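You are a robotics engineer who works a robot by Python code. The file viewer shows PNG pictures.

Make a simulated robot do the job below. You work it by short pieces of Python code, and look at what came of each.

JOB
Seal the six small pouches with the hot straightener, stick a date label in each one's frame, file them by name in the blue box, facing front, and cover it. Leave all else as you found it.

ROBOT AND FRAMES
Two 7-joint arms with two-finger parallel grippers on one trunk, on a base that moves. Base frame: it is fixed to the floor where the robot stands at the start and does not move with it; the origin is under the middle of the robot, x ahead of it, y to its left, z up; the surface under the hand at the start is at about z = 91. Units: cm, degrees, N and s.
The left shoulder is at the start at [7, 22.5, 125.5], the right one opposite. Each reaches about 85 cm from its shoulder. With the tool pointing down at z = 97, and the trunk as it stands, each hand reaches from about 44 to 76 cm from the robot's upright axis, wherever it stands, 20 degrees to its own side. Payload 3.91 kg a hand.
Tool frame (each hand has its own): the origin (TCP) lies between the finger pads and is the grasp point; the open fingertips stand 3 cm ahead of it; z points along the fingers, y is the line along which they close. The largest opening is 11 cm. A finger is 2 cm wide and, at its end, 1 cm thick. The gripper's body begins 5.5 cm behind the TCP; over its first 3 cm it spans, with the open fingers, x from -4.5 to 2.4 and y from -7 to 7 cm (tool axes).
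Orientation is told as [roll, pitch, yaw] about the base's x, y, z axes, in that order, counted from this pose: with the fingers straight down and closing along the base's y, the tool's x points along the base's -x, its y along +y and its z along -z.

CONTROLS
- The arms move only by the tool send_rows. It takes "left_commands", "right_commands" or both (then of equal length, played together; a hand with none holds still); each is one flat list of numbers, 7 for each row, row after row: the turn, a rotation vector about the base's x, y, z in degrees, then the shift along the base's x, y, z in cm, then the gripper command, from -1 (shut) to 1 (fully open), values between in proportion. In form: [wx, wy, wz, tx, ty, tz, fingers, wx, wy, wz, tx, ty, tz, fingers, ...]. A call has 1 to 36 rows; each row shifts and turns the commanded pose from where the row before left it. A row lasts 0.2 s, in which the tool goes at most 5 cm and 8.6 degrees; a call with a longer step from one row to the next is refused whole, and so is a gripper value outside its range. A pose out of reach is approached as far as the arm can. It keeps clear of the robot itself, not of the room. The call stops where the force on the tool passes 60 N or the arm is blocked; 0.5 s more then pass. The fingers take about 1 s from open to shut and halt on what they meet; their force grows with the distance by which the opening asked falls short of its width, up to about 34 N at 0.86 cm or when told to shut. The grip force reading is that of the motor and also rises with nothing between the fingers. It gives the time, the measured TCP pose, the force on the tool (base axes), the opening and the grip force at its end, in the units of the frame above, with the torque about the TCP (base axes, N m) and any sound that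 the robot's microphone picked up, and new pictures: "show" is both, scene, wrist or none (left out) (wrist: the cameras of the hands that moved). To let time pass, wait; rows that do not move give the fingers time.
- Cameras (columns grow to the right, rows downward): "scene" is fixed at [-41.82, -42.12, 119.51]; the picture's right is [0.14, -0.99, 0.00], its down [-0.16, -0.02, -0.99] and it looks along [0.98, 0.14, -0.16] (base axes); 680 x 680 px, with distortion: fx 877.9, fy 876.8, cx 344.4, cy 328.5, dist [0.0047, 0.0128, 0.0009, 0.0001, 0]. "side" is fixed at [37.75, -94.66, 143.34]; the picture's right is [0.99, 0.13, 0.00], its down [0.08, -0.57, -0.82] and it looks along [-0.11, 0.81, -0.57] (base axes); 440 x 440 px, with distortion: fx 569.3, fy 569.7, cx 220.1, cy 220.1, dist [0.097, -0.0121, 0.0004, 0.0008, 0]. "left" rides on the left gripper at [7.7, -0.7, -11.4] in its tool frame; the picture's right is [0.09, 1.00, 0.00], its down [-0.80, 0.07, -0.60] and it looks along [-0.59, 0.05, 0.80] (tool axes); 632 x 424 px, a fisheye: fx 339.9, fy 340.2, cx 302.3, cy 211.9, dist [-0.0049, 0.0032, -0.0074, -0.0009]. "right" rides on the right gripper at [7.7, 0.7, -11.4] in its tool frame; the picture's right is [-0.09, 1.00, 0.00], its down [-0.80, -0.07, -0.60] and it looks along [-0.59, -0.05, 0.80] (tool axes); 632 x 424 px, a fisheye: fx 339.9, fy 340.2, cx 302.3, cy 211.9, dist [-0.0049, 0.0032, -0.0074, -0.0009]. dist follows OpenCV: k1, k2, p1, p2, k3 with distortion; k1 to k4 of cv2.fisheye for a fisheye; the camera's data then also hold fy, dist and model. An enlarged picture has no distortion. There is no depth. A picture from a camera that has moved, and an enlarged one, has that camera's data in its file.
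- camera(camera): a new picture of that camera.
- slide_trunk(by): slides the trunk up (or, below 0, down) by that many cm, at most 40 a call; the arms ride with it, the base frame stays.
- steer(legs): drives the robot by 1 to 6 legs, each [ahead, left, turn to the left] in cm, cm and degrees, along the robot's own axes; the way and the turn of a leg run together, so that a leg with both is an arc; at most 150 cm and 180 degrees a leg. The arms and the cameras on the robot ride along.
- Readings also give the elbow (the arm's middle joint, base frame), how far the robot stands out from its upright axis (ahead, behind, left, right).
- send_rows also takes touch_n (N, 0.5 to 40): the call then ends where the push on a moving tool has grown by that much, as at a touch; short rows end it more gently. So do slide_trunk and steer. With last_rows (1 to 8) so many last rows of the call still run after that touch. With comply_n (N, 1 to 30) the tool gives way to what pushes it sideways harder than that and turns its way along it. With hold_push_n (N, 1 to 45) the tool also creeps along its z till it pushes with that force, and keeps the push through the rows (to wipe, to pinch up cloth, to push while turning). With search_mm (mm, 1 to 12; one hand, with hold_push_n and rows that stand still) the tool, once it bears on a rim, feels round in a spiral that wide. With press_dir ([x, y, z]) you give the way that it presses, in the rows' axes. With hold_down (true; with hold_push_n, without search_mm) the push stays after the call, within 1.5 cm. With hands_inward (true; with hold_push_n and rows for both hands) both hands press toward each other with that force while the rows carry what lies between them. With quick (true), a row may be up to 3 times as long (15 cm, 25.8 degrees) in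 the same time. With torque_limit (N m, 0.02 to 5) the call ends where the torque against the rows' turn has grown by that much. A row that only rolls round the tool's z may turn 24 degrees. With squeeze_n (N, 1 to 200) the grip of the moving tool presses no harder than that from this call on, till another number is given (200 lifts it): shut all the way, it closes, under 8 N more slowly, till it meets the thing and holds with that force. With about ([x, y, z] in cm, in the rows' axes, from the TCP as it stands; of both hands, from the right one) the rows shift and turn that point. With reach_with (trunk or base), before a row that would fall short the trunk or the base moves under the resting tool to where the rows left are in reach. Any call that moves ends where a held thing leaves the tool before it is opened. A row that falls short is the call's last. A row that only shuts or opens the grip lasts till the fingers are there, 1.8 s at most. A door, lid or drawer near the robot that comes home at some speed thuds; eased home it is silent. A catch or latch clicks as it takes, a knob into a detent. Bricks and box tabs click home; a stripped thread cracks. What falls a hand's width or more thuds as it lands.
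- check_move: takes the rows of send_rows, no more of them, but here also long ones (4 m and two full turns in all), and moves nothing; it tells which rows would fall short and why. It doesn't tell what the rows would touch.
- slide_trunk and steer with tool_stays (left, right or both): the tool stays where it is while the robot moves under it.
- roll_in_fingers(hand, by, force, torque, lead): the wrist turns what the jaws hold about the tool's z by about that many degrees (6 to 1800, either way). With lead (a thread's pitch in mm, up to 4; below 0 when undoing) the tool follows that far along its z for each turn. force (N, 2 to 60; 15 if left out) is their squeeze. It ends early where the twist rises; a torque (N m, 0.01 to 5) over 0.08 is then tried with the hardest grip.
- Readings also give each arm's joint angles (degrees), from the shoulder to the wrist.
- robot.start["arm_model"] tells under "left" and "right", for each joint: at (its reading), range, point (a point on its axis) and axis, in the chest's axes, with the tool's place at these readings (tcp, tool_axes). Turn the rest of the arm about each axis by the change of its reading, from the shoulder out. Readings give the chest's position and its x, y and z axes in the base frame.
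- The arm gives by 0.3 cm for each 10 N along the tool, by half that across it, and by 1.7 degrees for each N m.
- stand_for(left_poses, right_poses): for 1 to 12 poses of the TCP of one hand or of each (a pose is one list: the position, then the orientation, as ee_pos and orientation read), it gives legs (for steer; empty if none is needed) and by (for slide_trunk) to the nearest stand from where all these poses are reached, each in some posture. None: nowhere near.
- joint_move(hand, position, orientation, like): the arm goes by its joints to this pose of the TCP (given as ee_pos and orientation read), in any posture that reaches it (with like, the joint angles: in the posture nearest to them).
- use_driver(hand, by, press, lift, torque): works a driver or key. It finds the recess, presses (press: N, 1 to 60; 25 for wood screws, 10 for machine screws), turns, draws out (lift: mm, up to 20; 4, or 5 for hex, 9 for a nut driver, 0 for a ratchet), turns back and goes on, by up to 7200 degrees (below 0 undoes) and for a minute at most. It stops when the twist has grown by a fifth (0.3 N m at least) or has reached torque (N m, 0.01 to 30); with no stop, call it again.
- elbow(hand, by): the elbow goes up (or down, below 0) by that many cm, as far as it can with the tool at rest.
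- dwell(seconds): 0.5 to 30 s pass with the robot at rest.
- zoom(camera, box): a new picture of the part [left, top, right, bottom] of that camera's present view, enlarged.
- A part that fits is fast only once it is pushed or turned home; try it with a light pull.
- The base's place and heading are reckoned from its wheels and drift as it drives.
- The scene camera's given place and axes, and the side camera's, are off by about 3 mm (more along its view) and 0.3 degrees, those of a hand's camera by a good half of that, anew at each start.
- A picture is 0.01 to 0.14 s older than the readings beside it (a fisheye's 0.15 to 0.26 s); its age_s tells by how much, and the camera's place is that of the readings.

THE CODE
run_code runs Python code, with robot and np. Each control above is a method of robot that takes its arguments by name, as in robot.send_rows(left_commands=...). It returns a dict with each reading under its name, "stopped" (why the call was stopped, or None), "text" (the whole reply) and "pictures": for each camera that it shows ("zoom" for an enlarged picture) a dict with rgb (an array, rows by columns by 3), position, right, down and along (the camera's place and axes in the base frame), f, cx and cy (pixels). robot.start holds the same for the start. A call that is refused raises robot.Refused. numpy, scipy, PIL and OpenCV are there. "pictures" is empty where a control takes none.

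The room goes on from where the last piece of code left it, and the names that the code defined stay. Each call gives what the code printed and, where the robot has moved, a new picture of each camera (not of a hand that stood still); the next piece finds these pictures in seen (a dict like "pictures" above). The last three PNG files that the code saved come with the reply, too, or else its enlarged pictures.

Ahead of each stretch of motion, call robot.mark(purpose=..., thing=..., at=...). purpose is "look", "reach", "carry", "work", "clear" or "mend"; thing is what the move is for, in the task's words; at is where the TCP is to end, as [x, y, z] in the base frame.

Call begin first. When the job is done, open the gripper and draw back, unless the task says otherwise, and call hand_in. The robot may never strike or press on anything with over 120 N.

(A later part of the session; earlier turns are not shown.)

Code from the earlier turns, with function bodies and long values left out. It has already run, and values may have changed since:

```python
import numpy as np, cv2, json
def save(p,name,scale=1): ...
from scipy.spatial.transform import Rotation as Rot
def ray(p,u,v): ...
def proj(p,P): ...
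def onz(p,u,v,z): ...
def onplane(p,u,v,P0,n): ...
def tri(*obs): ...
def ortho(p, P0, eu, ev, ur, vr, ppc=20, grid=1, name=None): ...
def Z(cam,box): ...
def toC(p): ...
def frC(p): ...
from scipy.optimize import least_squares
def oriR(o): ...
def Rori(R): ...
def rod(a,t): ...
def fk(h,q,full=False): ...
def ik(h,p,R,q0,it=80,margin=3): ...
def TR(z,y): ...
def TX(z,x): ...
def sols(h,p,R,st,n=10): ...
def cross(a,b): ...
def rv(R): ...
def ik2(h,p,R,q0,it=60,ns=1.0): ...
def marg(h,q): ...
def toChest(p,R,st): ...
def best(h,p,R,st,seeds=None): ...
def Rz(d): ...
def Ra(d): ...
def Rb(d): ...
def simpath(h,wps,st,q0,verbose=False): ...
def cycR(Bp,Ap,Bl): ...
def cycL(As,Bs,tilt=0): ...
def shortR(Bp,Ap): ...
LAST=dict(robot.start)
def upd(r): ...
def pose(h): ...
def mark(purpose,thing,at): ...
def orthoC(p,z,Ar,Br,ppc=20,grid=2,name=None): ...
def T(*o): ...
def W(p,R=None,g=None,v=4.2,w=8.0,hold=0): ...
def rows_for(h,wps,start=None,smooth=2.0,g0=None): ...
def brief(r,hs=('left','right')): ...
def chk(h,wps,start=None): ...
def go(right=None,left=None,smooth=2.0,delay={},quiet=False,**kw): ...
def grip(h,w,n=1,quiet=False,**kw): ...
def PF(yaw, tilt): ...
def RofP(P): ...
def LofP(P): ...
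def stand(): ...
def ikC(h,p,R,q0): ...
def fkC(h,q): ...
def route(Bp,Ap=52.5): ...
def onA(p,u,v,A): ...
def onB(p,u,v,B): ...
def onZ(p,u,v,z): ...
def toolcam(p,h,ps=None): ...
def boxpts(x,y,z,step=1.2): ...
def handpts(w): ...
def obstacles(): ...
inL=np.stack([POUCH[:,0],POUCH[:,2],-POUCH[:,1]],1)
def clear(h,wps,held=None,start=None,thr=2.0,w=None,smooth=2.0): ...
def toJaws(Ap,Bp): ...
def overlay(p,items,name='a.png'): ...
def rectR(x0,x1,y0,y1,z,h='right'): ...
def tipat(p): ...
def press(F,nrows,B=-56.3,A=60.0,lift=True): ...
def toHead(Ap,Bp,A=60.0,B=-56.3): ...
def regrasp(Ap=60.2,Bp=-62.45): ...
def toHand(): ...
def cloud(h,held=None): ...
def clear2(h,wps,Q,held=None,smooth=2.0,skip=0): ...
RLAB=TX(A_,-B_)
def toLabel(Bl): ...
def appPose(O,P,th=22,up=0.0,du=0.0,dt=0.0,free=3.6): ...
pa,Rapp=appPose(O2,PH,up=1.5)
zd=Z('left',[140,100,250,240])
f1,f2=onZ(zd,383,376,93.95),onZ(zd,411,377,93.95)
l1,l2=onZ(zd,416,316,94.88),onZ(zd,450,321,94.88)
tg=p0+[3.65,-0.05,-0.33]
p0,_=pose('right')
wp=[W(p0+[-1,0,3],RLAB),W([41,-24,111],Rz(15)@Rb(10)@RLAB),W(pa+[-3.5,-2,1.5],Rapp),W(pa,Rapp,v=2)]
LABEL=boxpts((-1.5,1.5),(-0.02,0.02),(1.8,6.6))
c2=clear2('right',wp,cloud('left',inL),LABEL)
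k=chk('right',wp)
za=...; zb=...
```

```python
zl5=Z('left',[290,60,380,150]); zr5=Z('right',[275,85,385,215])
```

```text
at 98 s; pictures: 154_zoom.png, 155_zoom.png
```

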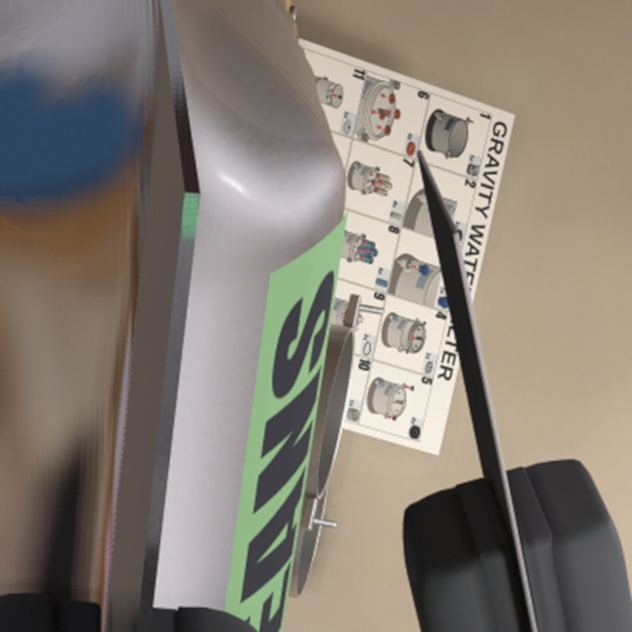

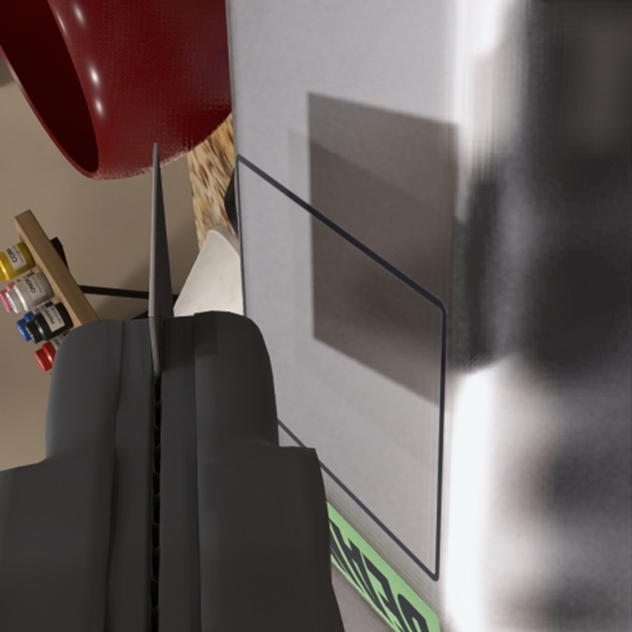

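```python
FW,FH,FT,FN=2.64,1.72,-10.16,1.7
PP=dict(TL=(-FW,FT+FH,FN),TR=(FW,FT+FH,FN),BL=(-FW,FT-FH,FN),BR=(FW,FT-FH,FN),sR=(4.6,0,0),sL=(-4.6,0,0))
# label points in R tool axes, from the middle of its free end: x=-t, z along the text
LP=dict(eT=(-1.5,0,0),eB=(1.5,0,0),hB=(1.5,0,-4.8),hT=(-1.5,0,-4.8))
def fitrel(obs,free=3.63,verbose=True):
    pL,RL=pose('left'); pR,RR=pose('right')
    P0=np.stack([RL[:,0],-RL[:,2],RL[:,1]],1); O0=pL; E0=pR+RR@[0,0,3+free]
    cams=['side','right','left','scene']; cs=dict(side=0.4,right=0.15,left=0.15,scene=0.4)
    def unpack(x):
        return O0+P0@x[0:3],P0@Rot.from_rotvec(np.radians(x[3:6])).as_matrix(),E0+RR@x[6:9],RR@Rot.from_rotvec(np.radians(x[9:12])).as_matrix()
    def res(x):
        O,P,E,RE=unpack(x); out=[]
        for pic,cam,name,uv in obs:
            X=O+P@PP[name] if name in PP else E+RE@LP[name]
            o,d=ray(pic,*uv); o=toC(o)+x[12+3*cams.index(cam):15+3*cams.index(cam)]; d=toC(d)
            out+=list(np.cross(X-o,d)/0.035)
        out+=list(x[0:3]/[0.15,0.3,0.12])+list(x[3:6]/1.2)+list(x[6:9]/[0.15,0.1,0.15])+list(x[9:12]/[0.5,1.0,0.5])
        for i,c in enumerate(cams): out+=list(x[12+3*i:15+3*i]/cs[c])
        return np.array(out)
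    s=least_squares(res,np.zeros(24)); O,P,E,RE=unpack(s.x)
    rel=P.T@(E-O)-[2.4,FT,FN]; Rr=P.T@RE
    yaw=np.degrees(np.arctan2(Rr[0,0],-Rr[1,0])); roll=np.degrees(np.arcsin(Rr[2,0]))
    if verbose:
        print('end minus target (u,t,n)',rel,'yaw %.1f roll %.1f pitch %.1f'%(yaw,roll,np.degrees(np.arcsin(-Rr[2,2]))),'pouch',s.x[:6],'label',s.x[6:12],'cams',s.x[12:21])
        print(' res cm',[round(float(np.linalg.norm(s.fun[3*i:3*i+3])*0.035),2) for i in range(len(obs))])
    return rel,P,O,E,RE
obs=[(za,'side','TL',(140,196)),(za,'side','BL',(172,269)),(za,'side','BR',(359,260)),(za,'side','eT',(326,172)),(za,'side','eB',(362,237)),(za,'side','hB',(214,188)),(za,'side','sR',(286,77)),
 (zr5,'right','BR',(237,154)),(zr5,'right','BL',(445,305)),(zr5,'right','TL',(438,582)),(zr5,'right','eB',(156,144)),
 (zl5,'left','eT',(453,230)),(zl5,'left','eB',(419,152)),(zl5,'left','sR',(192,192))]
rel,P,O,E,RE=fitrel(obs)
```

```text
end minus target (u,t,n) [-0.28 -0.77  1.22] yaw 0.5 roll -0.5 pitch 21.2 pouch [ 0.37  0.49 -0.02 -0.88  0.38 -0.67] label [-0.06 -0.01 -0.09  0.56 -0.03  0.03] cams [-0.2  -0.14  0.12 -0.15 -0.24  0.03  0.01 -0.04 -0.13]
 res cm [0.03, 0.02, 0.06, 0.01, 0.03, 0.03, 0.04, 0.05, 0.04, 0.05, 0.04, 0.01, 0.03, 0.03]
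at 98 s; pictures: none, as the robot has not moved
```

```python
def nudge(h,d,R=None,g=None,v=1.0,**kw):
    p,Rc=pose(h); return go(**{h:[W(p+d,Rc if R is None else R,g=g,v=v)]},smooth=1,**kw)
mark('carry','date label',pose('right')[0]+P@[0.22,0.77,-0.92])
r=nudge('right',P@[0.22,0.77,-0.92],v=0.6)
za=Z('side',[335,25,410,100]); zl5=Z('left',[290,60,380,150]); zr5=Z('right',[275,85,385,215])
```

```text
t=99.5 stopped=None
 r p=[ 48.2   -6.59 118.52] z=[ 0.76  0.54 -0.36] x=[ 0.48 -0.84 -0.25] w=0.00 gf=30.5 F=[ 0.1  0.1 -0.2] M=[-0.01  0.02  0.02] q=[ 14  11 -60 115  21 -49 -65] H=142.0
 right joints allow a turn about the tool's z of: [60.0, -270.0]
at 100 s; pictures: scene, right, side, 157_zoom.png, 158_zoom.png, 159_zoom.png
```

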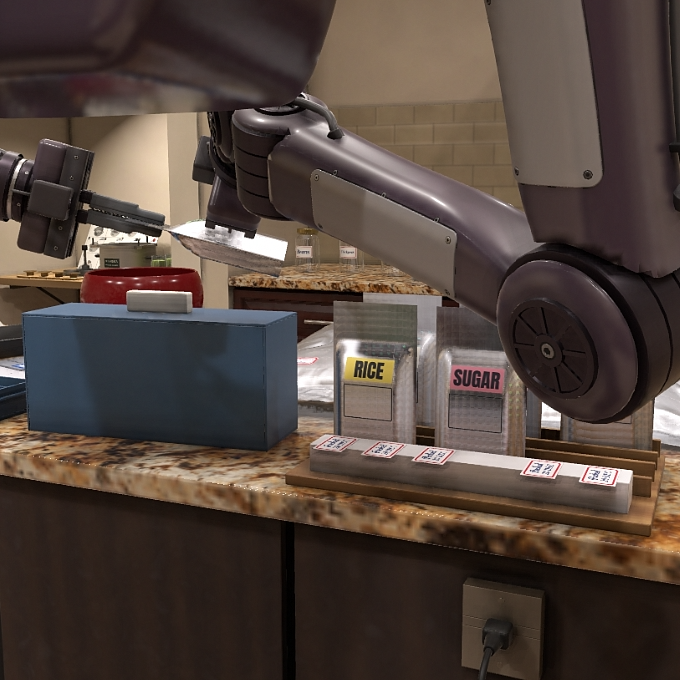

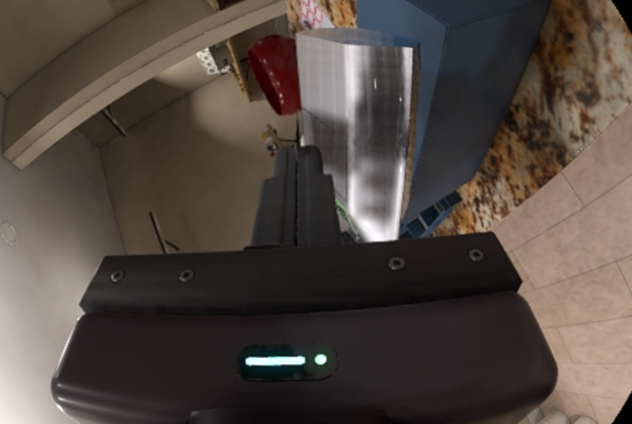

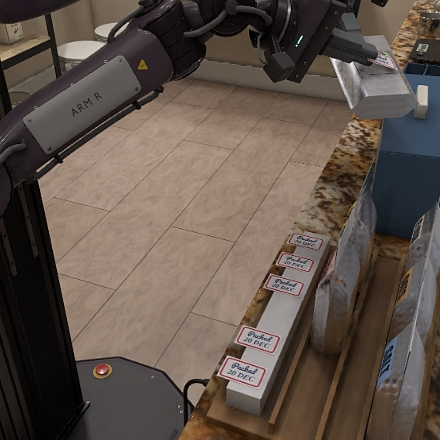

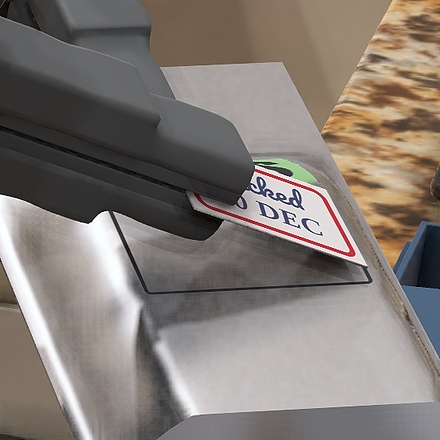

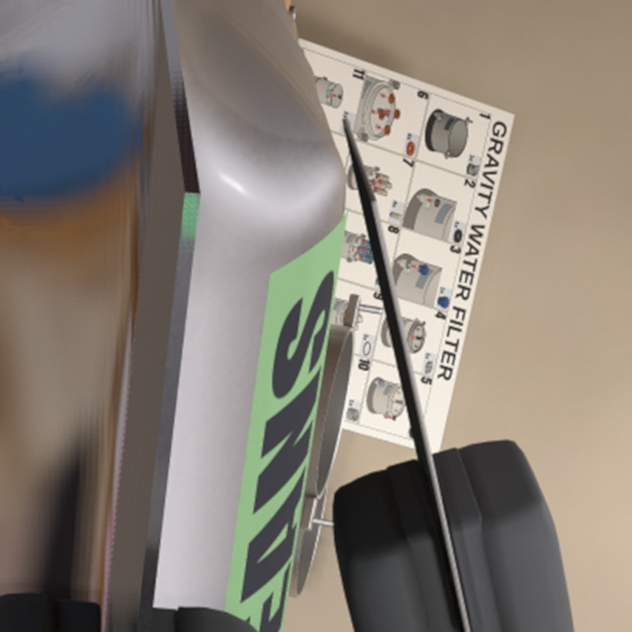

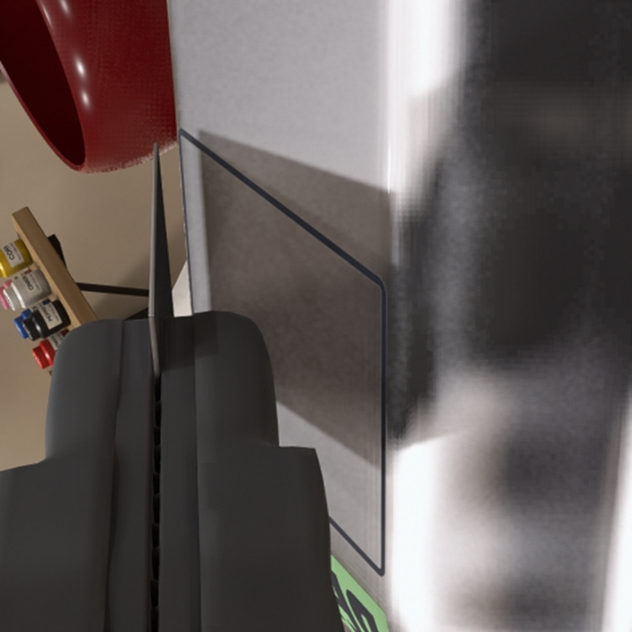

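```python
obs=[(za,'side','BL',(147,294)),(za,'side','BR',(372,283)),(za,'side','eT',(326,190)),(za,'side','eB',(368,267)),(za,'side','hB',(192,209)),(za,'side','sR',(283,62)),
 (zr5,'right','BR',(180,128)),(zr5,'right','BL',(385,283)),(zr5,'right','TL',(384,577)),(zr5,'right','eB',(156,144)),
 (zl5,'left','eT',(374,195)),(zl5,'left','eB',(345,118)),(zl5,'left','sR',(192,192))]
rel,P,O,E,RE=fitrel(obs)
```

```text
end minus target (u,t,n) [ 0.05 -0.11  0.39] yaw 0.0 roll -0.3 pitch 21.2 pouch [ 0.29  0.55 -0.   -0.72  0.4  -0.53] label [ 0.04 -0.12  0.01  0.53  0.33  0.12] cams [-0.24  0.01  0.05 -0.13 -0.16 -0.15 -0.16 -0.07 -0.11]
 res cm [0.02, 0.03, 0.02, 0.01, 0.04, 0.06, 0.04, 0.02, 0.04, 0.01, 0.03, 0.02, 0.04]
at 100 s; pictures: none, as the robot has not moved
```

```python
mark('work','date label',pose('right')[0]+P@[-0.08,0.11,-0.58])
r=nudge('right',P@[-0.08,0.11,-0.58],v=0.25); brief(r,['left'])
za=Z('side',[335,25,410,100]); zl5=Z('left',[290,60,380,150]); zr5=Z('right',[275,85,385,215])
```

```text
t=100.8 stopped=None
 r p=[ 48.15  -6.45 118.14] z=[ 0.76  0.54 -0.36] x=[ 0.48 -0.84 -0.26] w=0.00 gf=30.7 F=[ 1.1 -0.7  2.2] M=[ 0.11 -0.15 -0.08] q=[ 14  11 -60 114  22 -48 -65] H=142.0
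 right joints allow a turn about the tool's z of: [60.0, -270.0]
t=100.8 stopped=None
 l p=[ 46.07   4.32 116.46] z=[ 0.48 -0.83 -0.27] x=[0.87 0.5  0.  ] w=0.08 gf=34.8 F=[-1.5  0.3 -0.7] M=[ 0.32  0.28 -0.03] q=[  78   93 -114  116    4   33  -30] H=142.0
 right joints allow a turn about the tool's z of: [60.0, -270.0]
at 101 s; pictures: scene, right, side, 162_zoom.png, 163_zoom.png, 164_zoom.png
```

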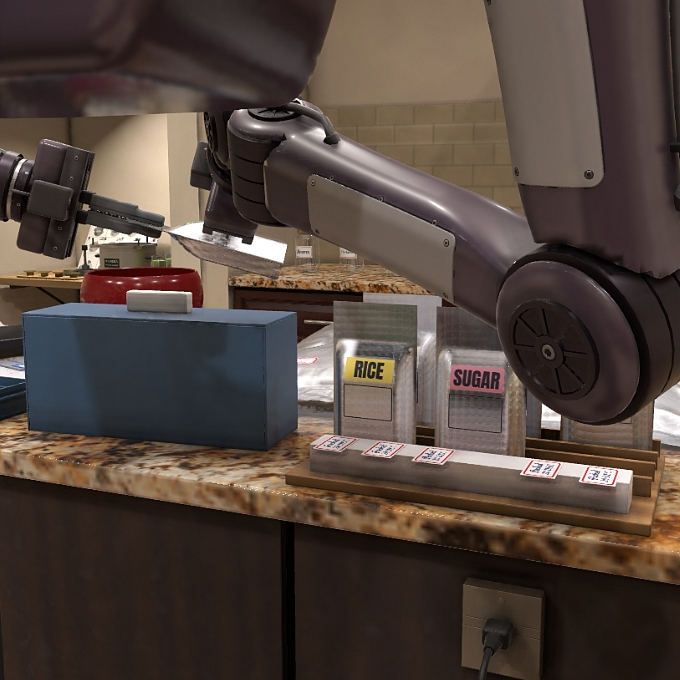

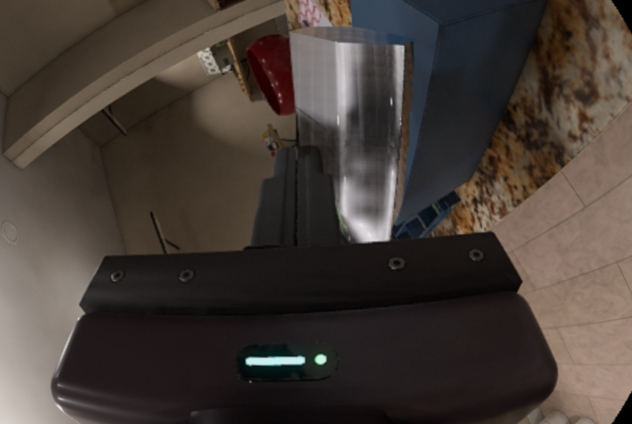

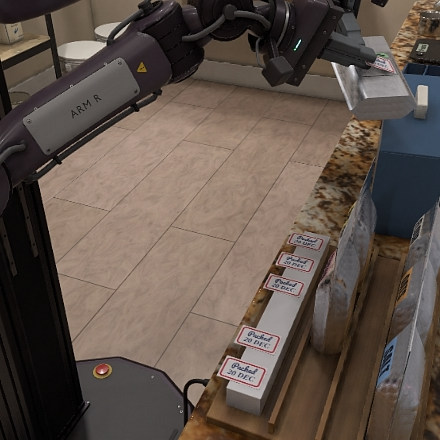

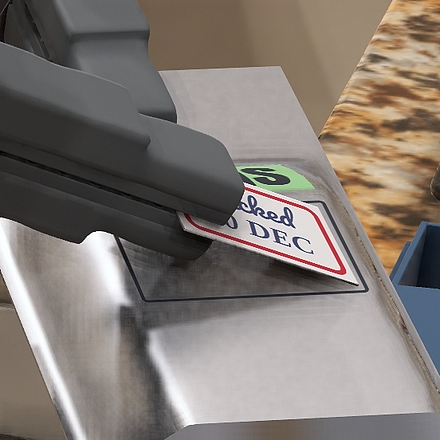

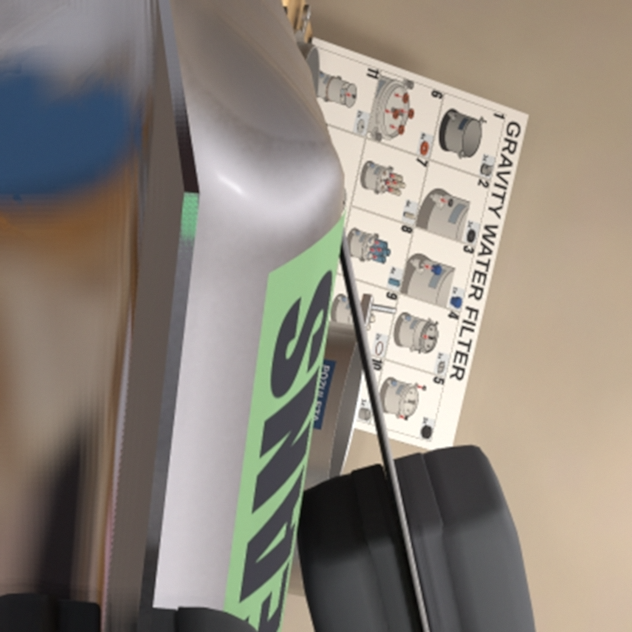

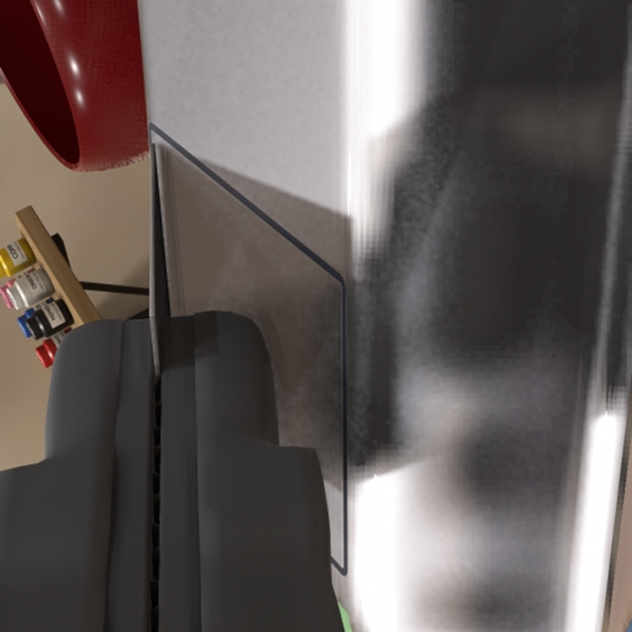

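```python
p0,R0r=pose('right')
mark('clear','date label',p0-R0r[:,2]*1.8)
r=go(right=[W(p0-R0r[:,1]*0.2,R0r,g=0.5,v=0.2,hold=1)],smooth=0.5)
za=Z('side',[335,25,410,100]); zl5=Z('left',[290,60,380,150])
```

```text
t=101.5 stopped=None
 r p=[ 48.12  -6.39 118.22] z=[ 0.76  0.54 -0.36] x=[ 0.48 -0.84 -0.26] w=0.38 gf=0.0 F=[ 0.9 -0.2  0.3] M=[0.02 0.01 0.02] q=[ 14  11 -60 114  22 -48 -65] H=142.0
 right joints allow a turn about the tool's z of: [60.0, -270.0]
at 102 s; pictures: scene, right, side, 167_zoom.png, 168_zoom.png
```

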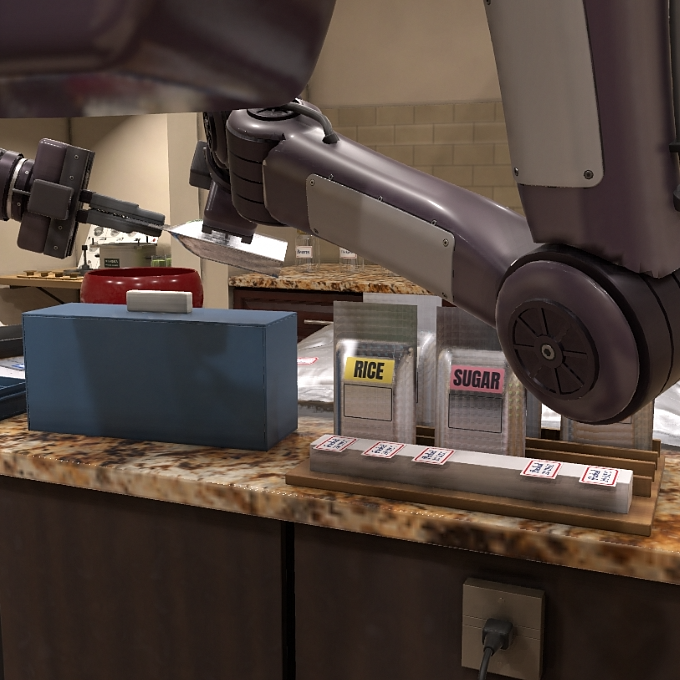

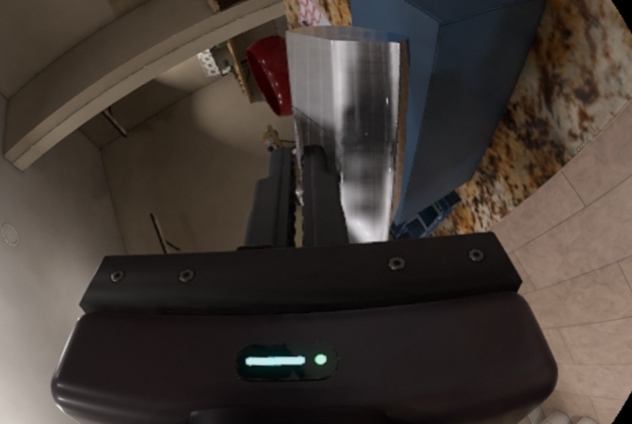

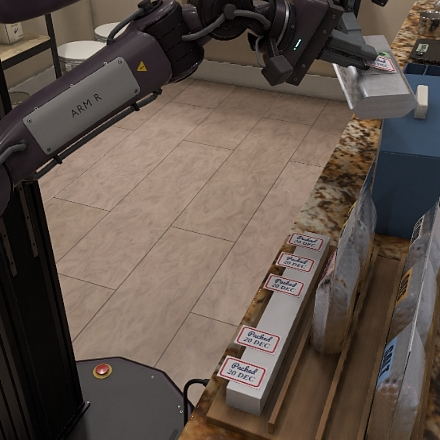

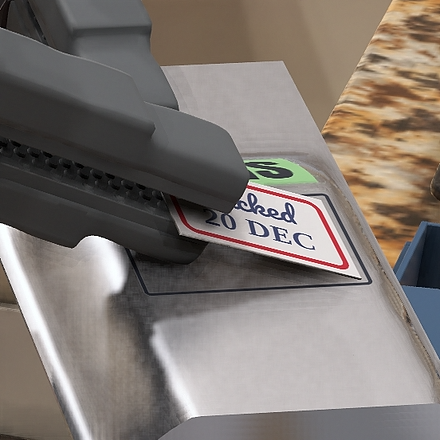

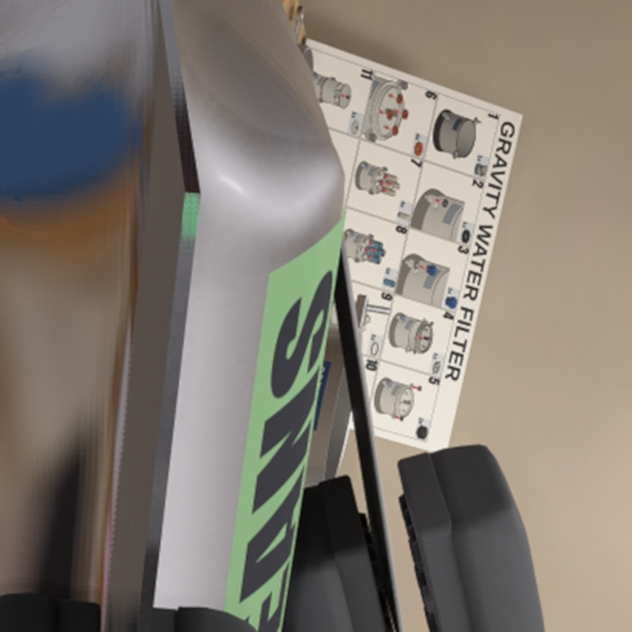

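```python
r=nudge('right',P@[-0.6,0,0.1],v=0.6)
za=Z('side',[335,25,410,100])
```

```text
t=102.5 stopped=None
 r p=[ 47.61  -6.56 118.19] z=[ 0.76  0.54 -0.36] x=[ 0.48 -0.84 -0.26] w=0.40 gf=0.0 F=[ 0.1 -1.  -0.7] M=[ 0.01  0.01 -0.02] q=[ 14  12 -61 116  23 -48 -66] H=142.0
 right joints allow a turn about the tool's z of: [60.0, -270.0]
at 102 s; pictures: scene, right, side, 171_zoom.png
```

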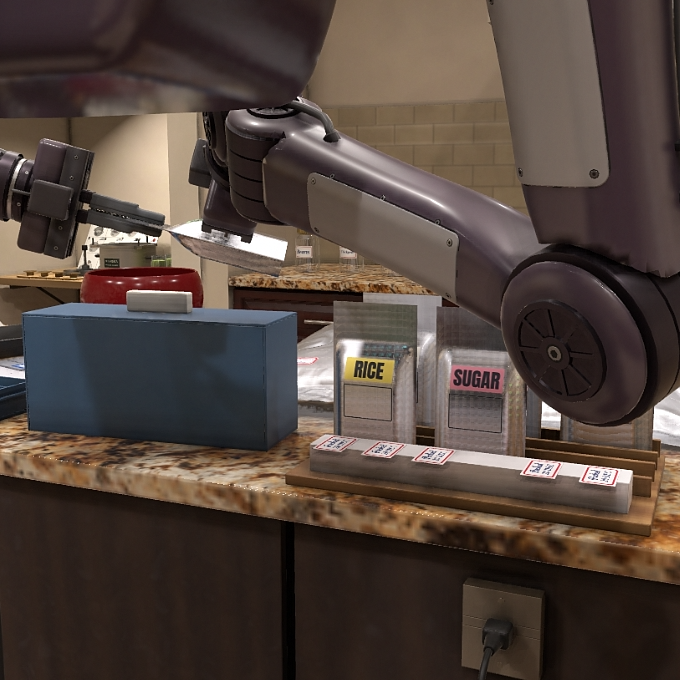

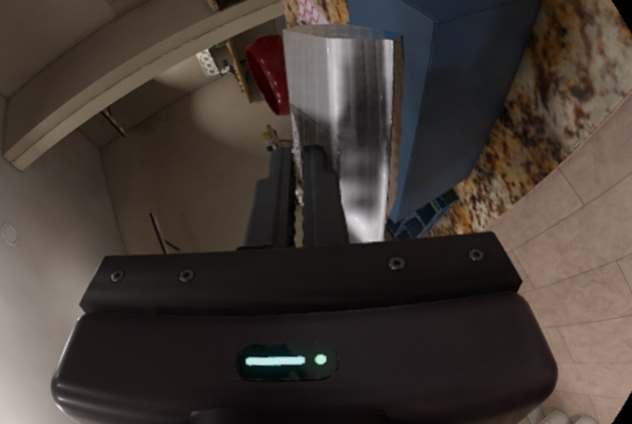

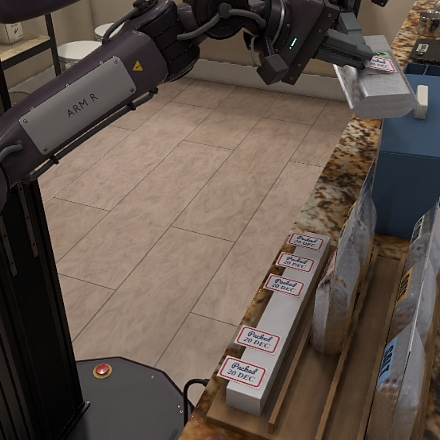

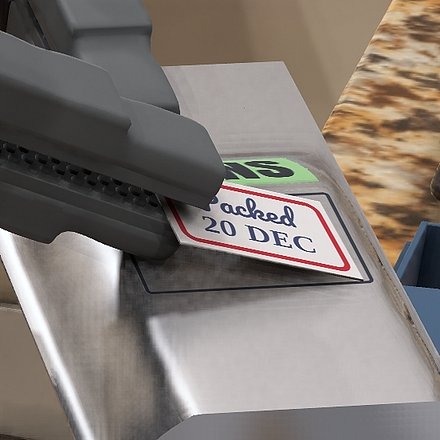

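```python
p0,R0r=pose('right')
r=go(right=[W(p0+P@[-1.3,0,0.2],R0r,v=0.8),W(p0+P@[-4.0,0,0.2],R0r,v=2)],smooth=1)
za=Z('side',[335,25,410,100]); zl5=Z('left',[290,60,380,150])
```

```text
t=103.7 stopped=None
 r p=[ 44.04  -8.7  118.45] z=[ 0.76  0.54 -0.36] x=[ 0.48 -0.84 -0.26] w=0.40 gf=0.0 F=[1.  0.7 0.6] M=[-0.02 -0.01 -0.02] q=[ 11  16 -65 123  31 -48 -70] H=141.9
 right joints allow a turn about the tool's z of: [80.0, -280.0]
at 104 s; pictures: scene, right, side, 174_zoom.png, 175_zoom.png
```

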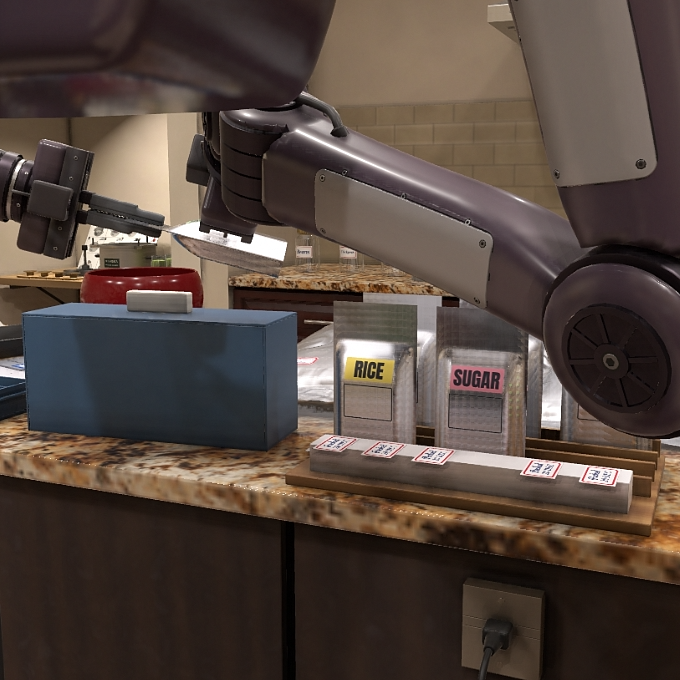

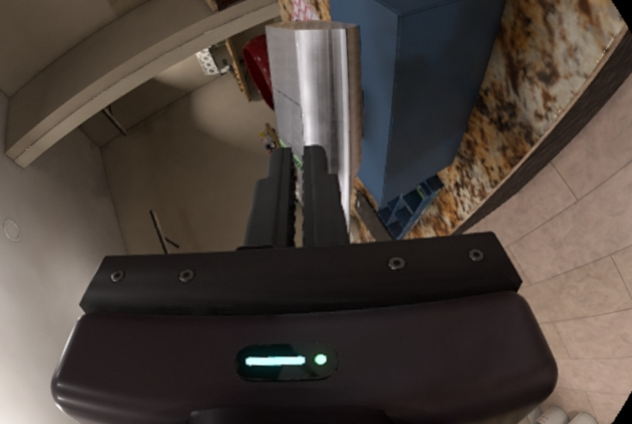

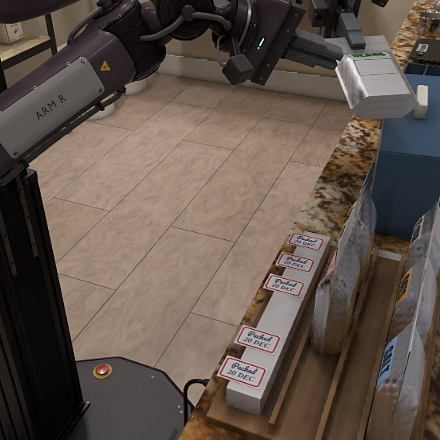

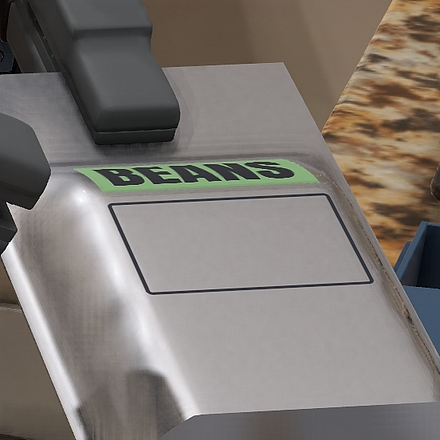

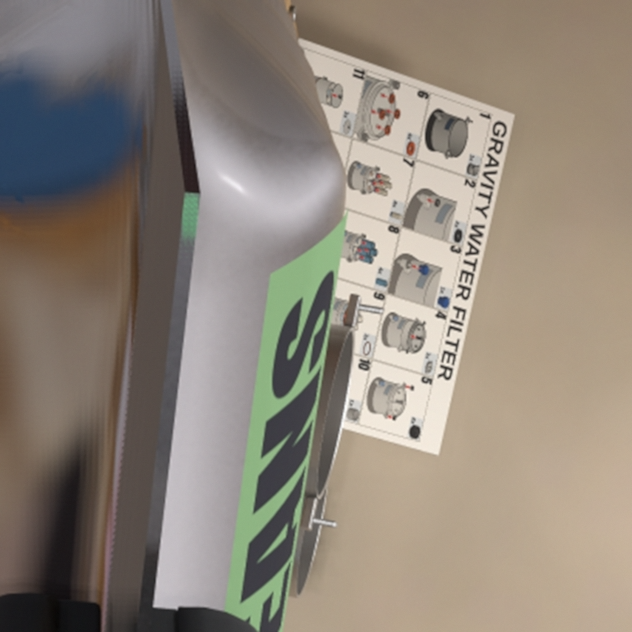

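```python
za=Z('side',[355,215,435,295]); zb=Z('left',[150,30,290,150]); zc_=Z('scene',[280,370,440,490])
```

```text
at 104 s; pictures: 177_zoom.png, 178_zoom.png, 179_zoom.png
```

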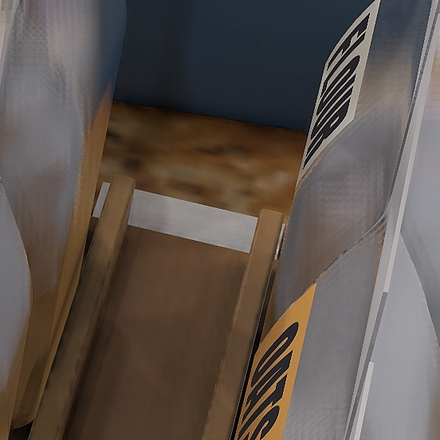

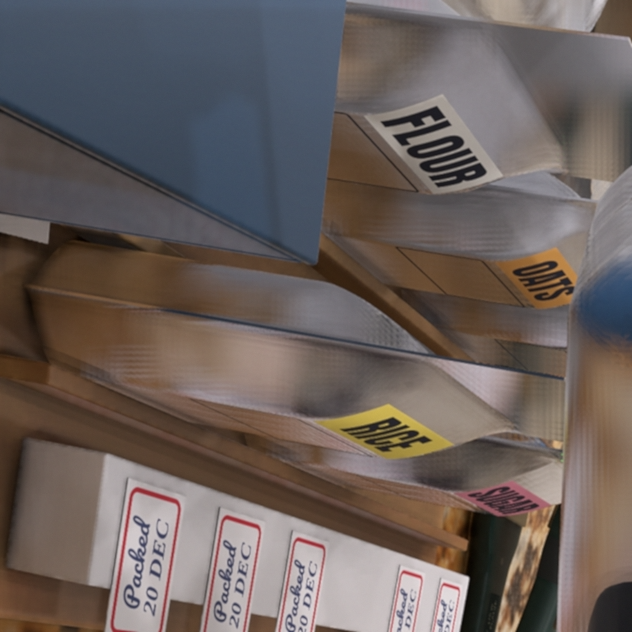

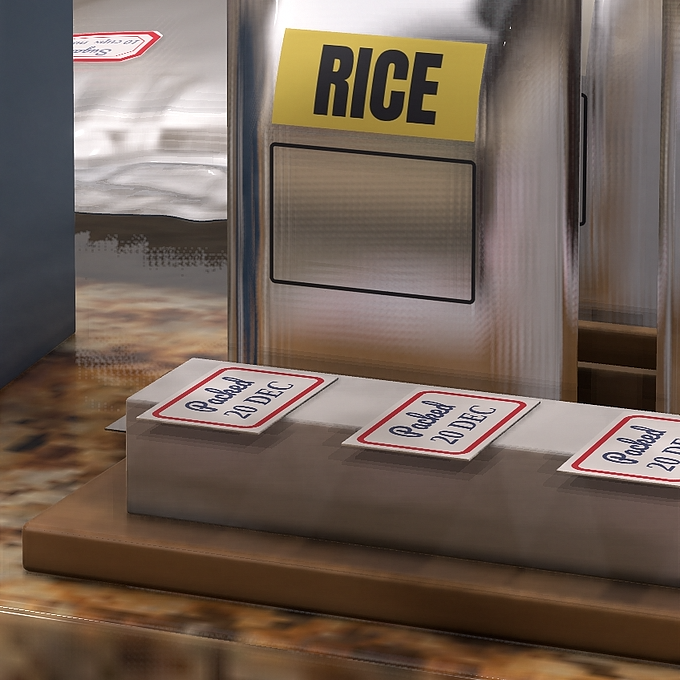

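```python
print('side',onZ(za,104,182,91.05),onZ(za,283,226,91.05),onZ(za,130,225,91.8),onZ(za,248,253,91.8))
print('left',onZ(zb,48,243,91.05),onZ(zb,49,222,91.05),onZ(zb,0,233,91.05))
print('scene',onZ(zc_,106,428,91.05),onZ(zc_,126,417,91.05), 'rack corner',onZ(zc_,24,570,91))
print('tri',T((za,104,182),(zc_,106,428)))
print('cover foot',onZ(za,112,101,91),onZ(za,308,131,91),onZ(zc_,75,335,91))
z1=Z('left',[100,50,190,150]); z2=Z('scene',[285,430,345,490])
```

```text
side [ 56.06 -10.49  91.05] [ 60.79 -10.58  91.05] [ 57.09 -13.1   91.8 ] [ 60.11 -13.1   91.8 ]
left [ 56.12 -16.79  91.05] [ 56.7  -16.71  91.05] [ 55.68 -14.87  91.05]
scene [ 54.11 -11.53  91.05] [ 55.18 -11.6   91.05] rack corner [ 43.64 -14.44  91.  ]
tri (array([ 56.04, -10.43,  90.63]), [0.3, 0.3])
cover foot [55.59 -6.6  91.  ] [60.85 -5.93 91.  ] [61.88 -6.88 91.  ]
at 104 s; pictures: 180_zoom.png, 181_zoom.png
```

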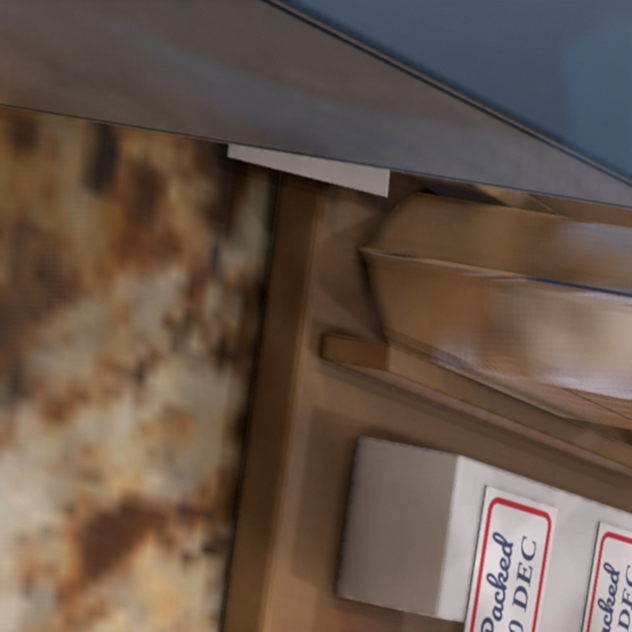

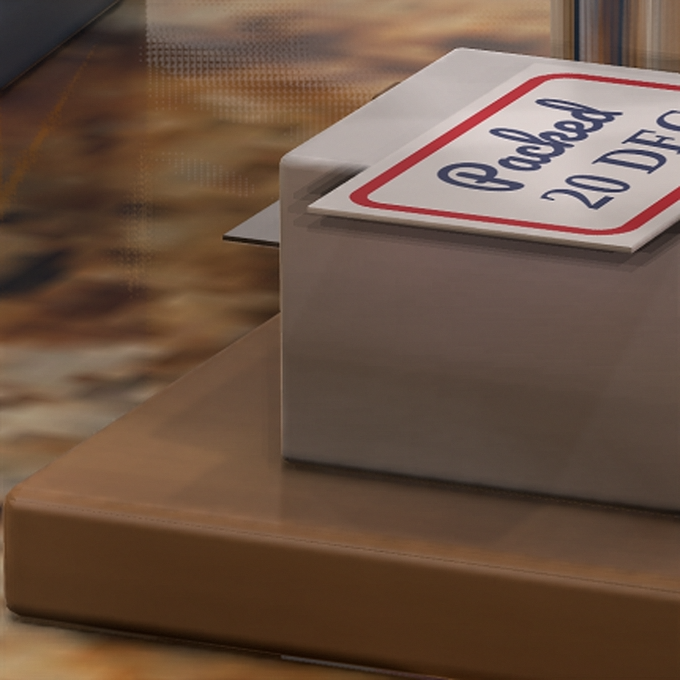

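```python
print('c1 scene+L',T((z2,224,238),(z1,228,157)),' side+L',T((za,104,182),(z1,228,157)),T((za,104,182),(z1,388,196)), 'scene+L2',T((z2,224,238),(z1,388,196)))
for z in (91,91.8,92.2,93,93.8): print(z,'L',onZ(z1,228,157,z),onZ(z1,388,196,z),'side',onZ(za,104,182,z),'scene',onZ(z2,224,238,z))
print('rack edge L',onZ(z1,278,178,91),onZ(z1,325,185,92),onZ(z1,222,630,91),onZ(z1,265,630,92),'rail end',onZ(z1,322,347,92))
print('rack corner scene',onZ(z2,8,612,91),onA(z2,8,500,43.7))
z3=Z('side',[365,235,415,285]); z4=Z('right',[370,60,520,230])
```

```text
c1 scene+L (array([ 54.85, -11.44,  91.1 ]), [0.38, 0.38])  side+L (array([ 55.56, -11.39,  91.58]), [0.57, 0.57]) (array([ 55.83, -13.86,  93.42]), [0.46, 0.46]) scene+L2 (array([ 54.41, -12.58,  92.49]), [1.75, 1.75])
91 L [ 55.14 -12.03  91.  ] [ 56.14 -16.86  91.  ] side [ 56.05 -10.42  91.  ] scene [ 54.16 -11.48  91.  ]
91.8 L [ 54.92 -11.17  91.8 ] [ 55.88 -15.87  91.8 ] side [ 56.13 -11.51  91.8 ] scene [ 51.81 -12.6   91.8 ]
92.2 L [ 54.8  -10.74  92.2 ] [ 55.75 -15.37  92.2 ] side [ 56.16 -12.05  92.2 ] scene [ 50.63 -13.16  92.2 ]
93 L [54.57 -9.89 93.  ] [ 55.5  -14.38  93.  ] side [ 56.24 -13.14  93.  ] scene [ 48.29 -14.29  93.  ]
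93.8 L [54.34 -9.03 93.8 ] [ 55.24 -13.39  93.8 ] side [ 56.32 -14.23  93.8 ] scene [ 45.94 -15.41  93.8 ]
rack edge L [ 55.25 -13.44  91.  ] [ 55.32 -13.65  92.  ] [ 45.21 -13.54  91.  ] [ 45.42 -13.66  92.  ] rail end [ 51.95 -14.22  92.  ]
rack corner scene [ 43.67 -14.42  91.  ] [ 43.7  -14.42  91.99]
at 104 s; pictures: 182_zoom.png, 183_zoom.png
```

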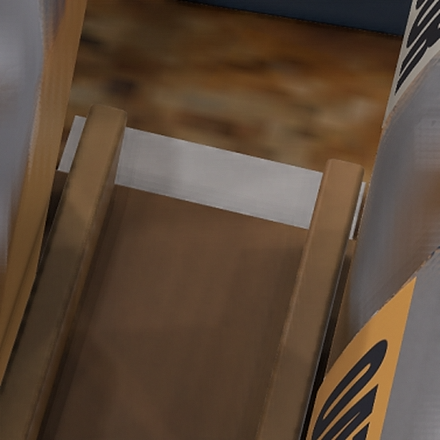

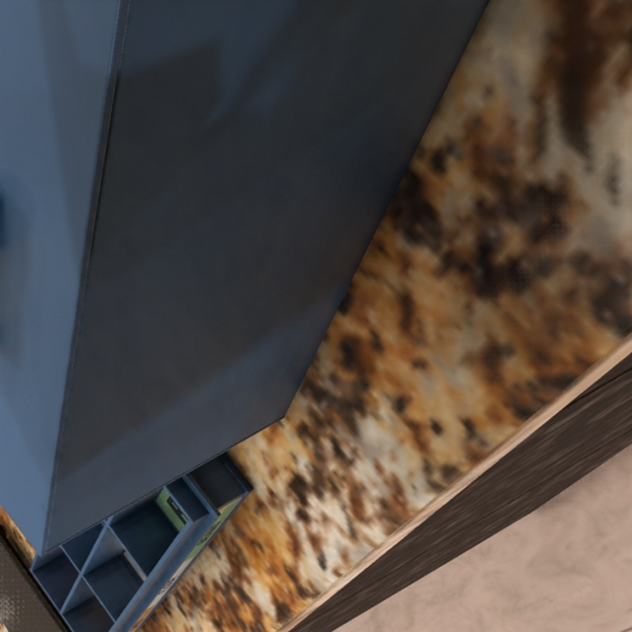

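```python
PL=PF(30,-0.3); O2=np.array([46,4,113.5])
Bl=-27.65
p0,R0r=pose('right')
wp=[W(p0+[-2.5,-3,-1],R0r,g=1.8),W([39.5,-22,107],Rz(15)@Rb(10)@RLAB),W([38.5,Bl,96.5],RLAB),W([40.5,Bl,94.95],RLAB,v=2),W([43.1,Bl,94.95],RLAB,v=1.3)]
wl=[W(O2,LofP(PL),v=1.2,w=3)]
k1=chk('right',wp); k2=chk('left',wl); print(k1,k2,clear('right',wp),clear('left',wl,inL,w=0.1,thr=4))
if 'every' in k1 and 'every' in k2:
    mark('mend','date label',wp[-1]['p'])
    r=go(right=wp,left=wl,delay={'left':3},smooth=1.5)
    za=Z('side',[230,235,330,335]); zb=Z('right',[240,80,360,220]); zc_=Z('side',[355,215,435,295])
```

```text
every row is in reach every row is in reach (13, {('fing', 'rack'): (0.0, 10), ('fing', 'bar'): (0.0, 11), ('fing', 'counter'): (1.4, 11)}) (8, {})
t=107.0 stopped=None
 r p=[ 43.12 -27.83  94.9 ] z=[ 1.    0.01 -0.  ] x=[ 0.01 -1.    0.  ] w=1.81 gf=0.0 F=[ 0.8 -0.2  0.4] M=[-0.01  0.01 -0.02] q=[ -7  15 -63  76  67  12 -62]
 l p=[ 46.11   3.99 113.54] z=[ 0.5  -0.87  0.01] x=[ 0.87  0.5  -0.  ] w=0.08 gf=34.0 F=[ 1.  -0.3  0.1] M=[ 0.11  0.1  -0.03] q=[  64   79 -120  103   40   41  -20] H=141.8
 left joints allow a turn about the tool's z of: [150.0, -190.0] | right joints allow a turn about the tool's z of: [220.0, -120.0]
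at 107 s; pictures: scene, right, left, side, 187_zoom.png, 188_zoom.png, 189_zoom.png
```

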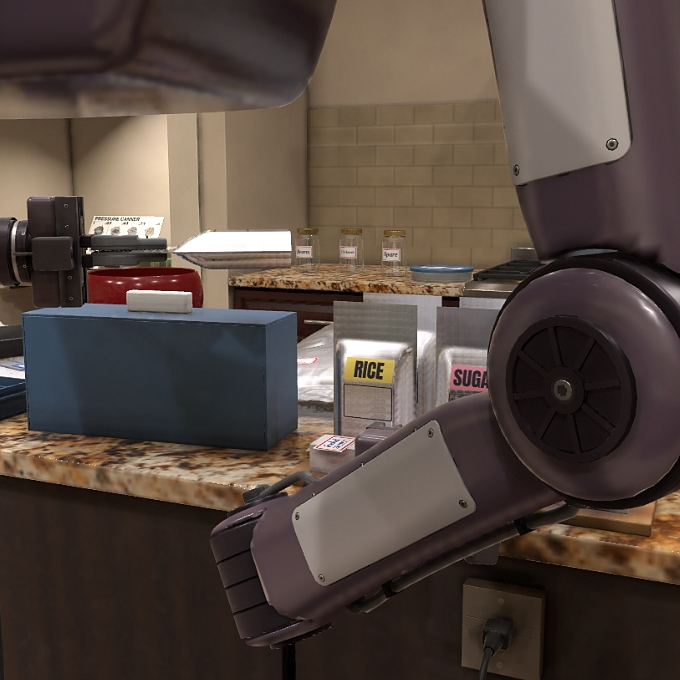

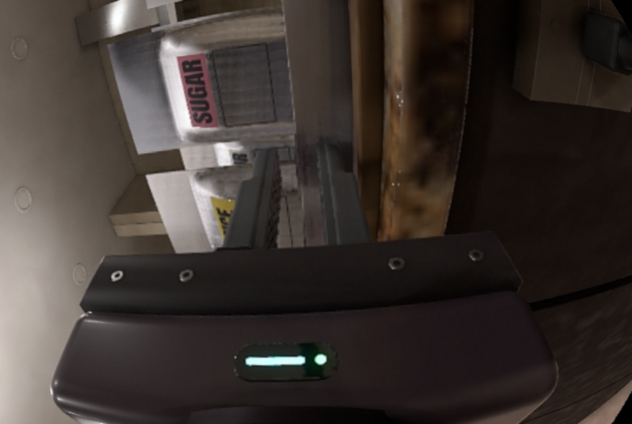

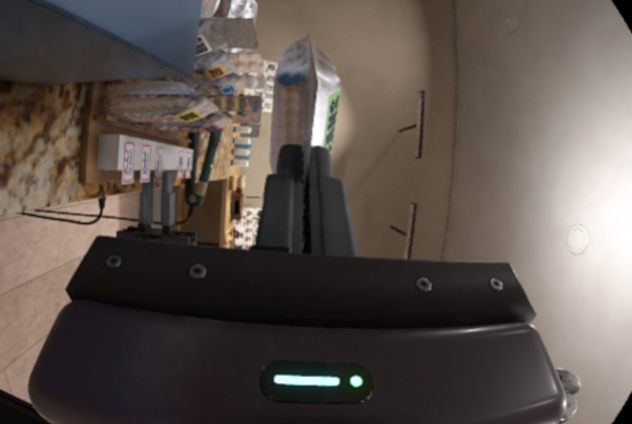

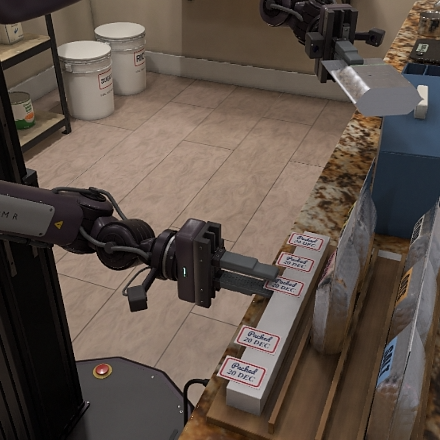

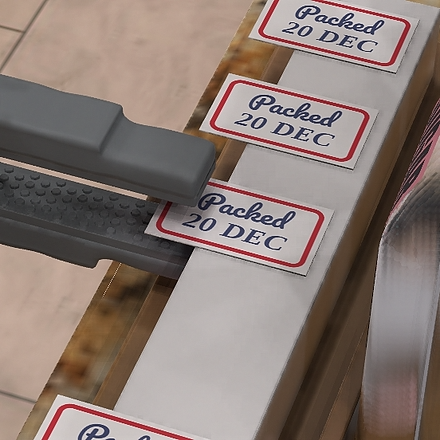

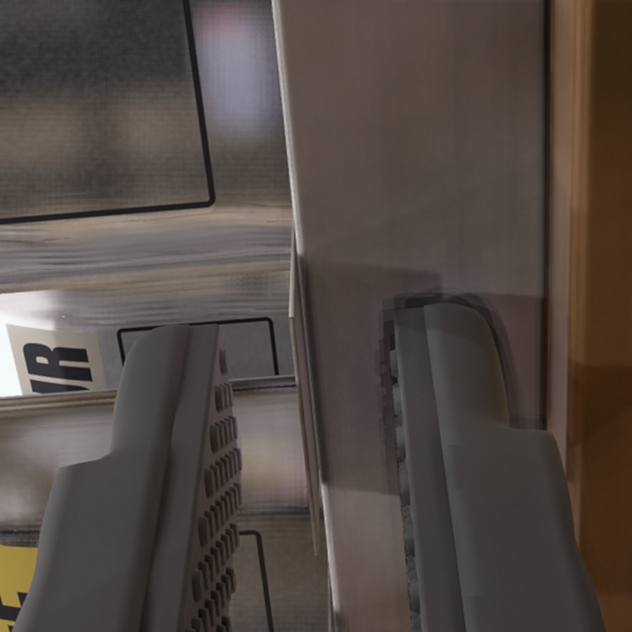

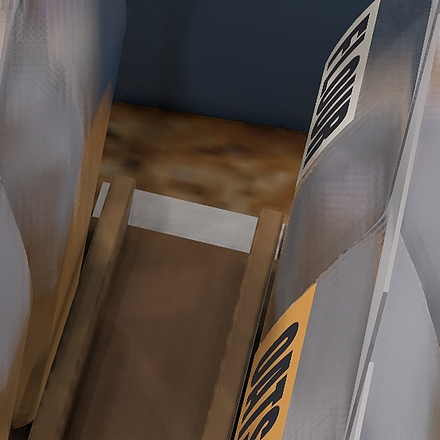

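```python
p0,_=pose('right')
mark('mend','date label',p0+[0,0.12,0.2])
r=go(right=[W(p0+[0,0.12,0.2],RLAB,g=0,v=0.3,hold=3)],smooth=0.5)
pL,RL=pose('left'); Pm=np.stack([RL[:,0],-RL[:,2],RL[:,1]],1); Oest=pL+Pm@[0.3,0.52,0]
pa,Rapp=appPose(Oest,PL,th=20,up=0.9); p0,_=pose('right')
wp=[W(p0+[-0.1,0,1.5],RLAB,v=1),W(p0+[-1,0,4],RLAB),W([41,-22,109],Rz(15)@Rb(10)@RLAB),W(pa+[-3.5,-2,2],Rapp),W(pa,Rapp,v=2)]
c2=clear2('right',wp,cloud('left',inL),LABEL); k=chk('right',wp); print(c2,k)
if 'every' in k and min(c2)>0.6 and LAST['right_gripper_force']>28:
    mark('carry','date label',pa)
    r=go(right=wp,smooth=1.5)
    za=Z('side',[335,40,410,115]); zl5=Z('left',[290,60,380,150]); zr5=Z('right',[275,85,385,215])
```

```text
t=108.0 stopped=None
 r p=[ 43.04 -27.53  95.07] z=[ 1. -0. -0.] x=[-0. -1.  0.] w=0.00 gf=31.4 F=[-0.9  0.1 -1. ] M=[-0.03  0.   -0.02] q=[ -7  15 -63  76  67  12 -62] H=141.8
 right joints allow a turn about the tool's z of: [220.0, -120.0]
[21.8, 21.4, 19.7, 16.7, 13.1, 9.4, 5.6, 2.4, 0.6, 1.4, 2.2, 1.7, 1.1, 1.0] every row is in reach
at 108 s; pictures: scene, right, side
```

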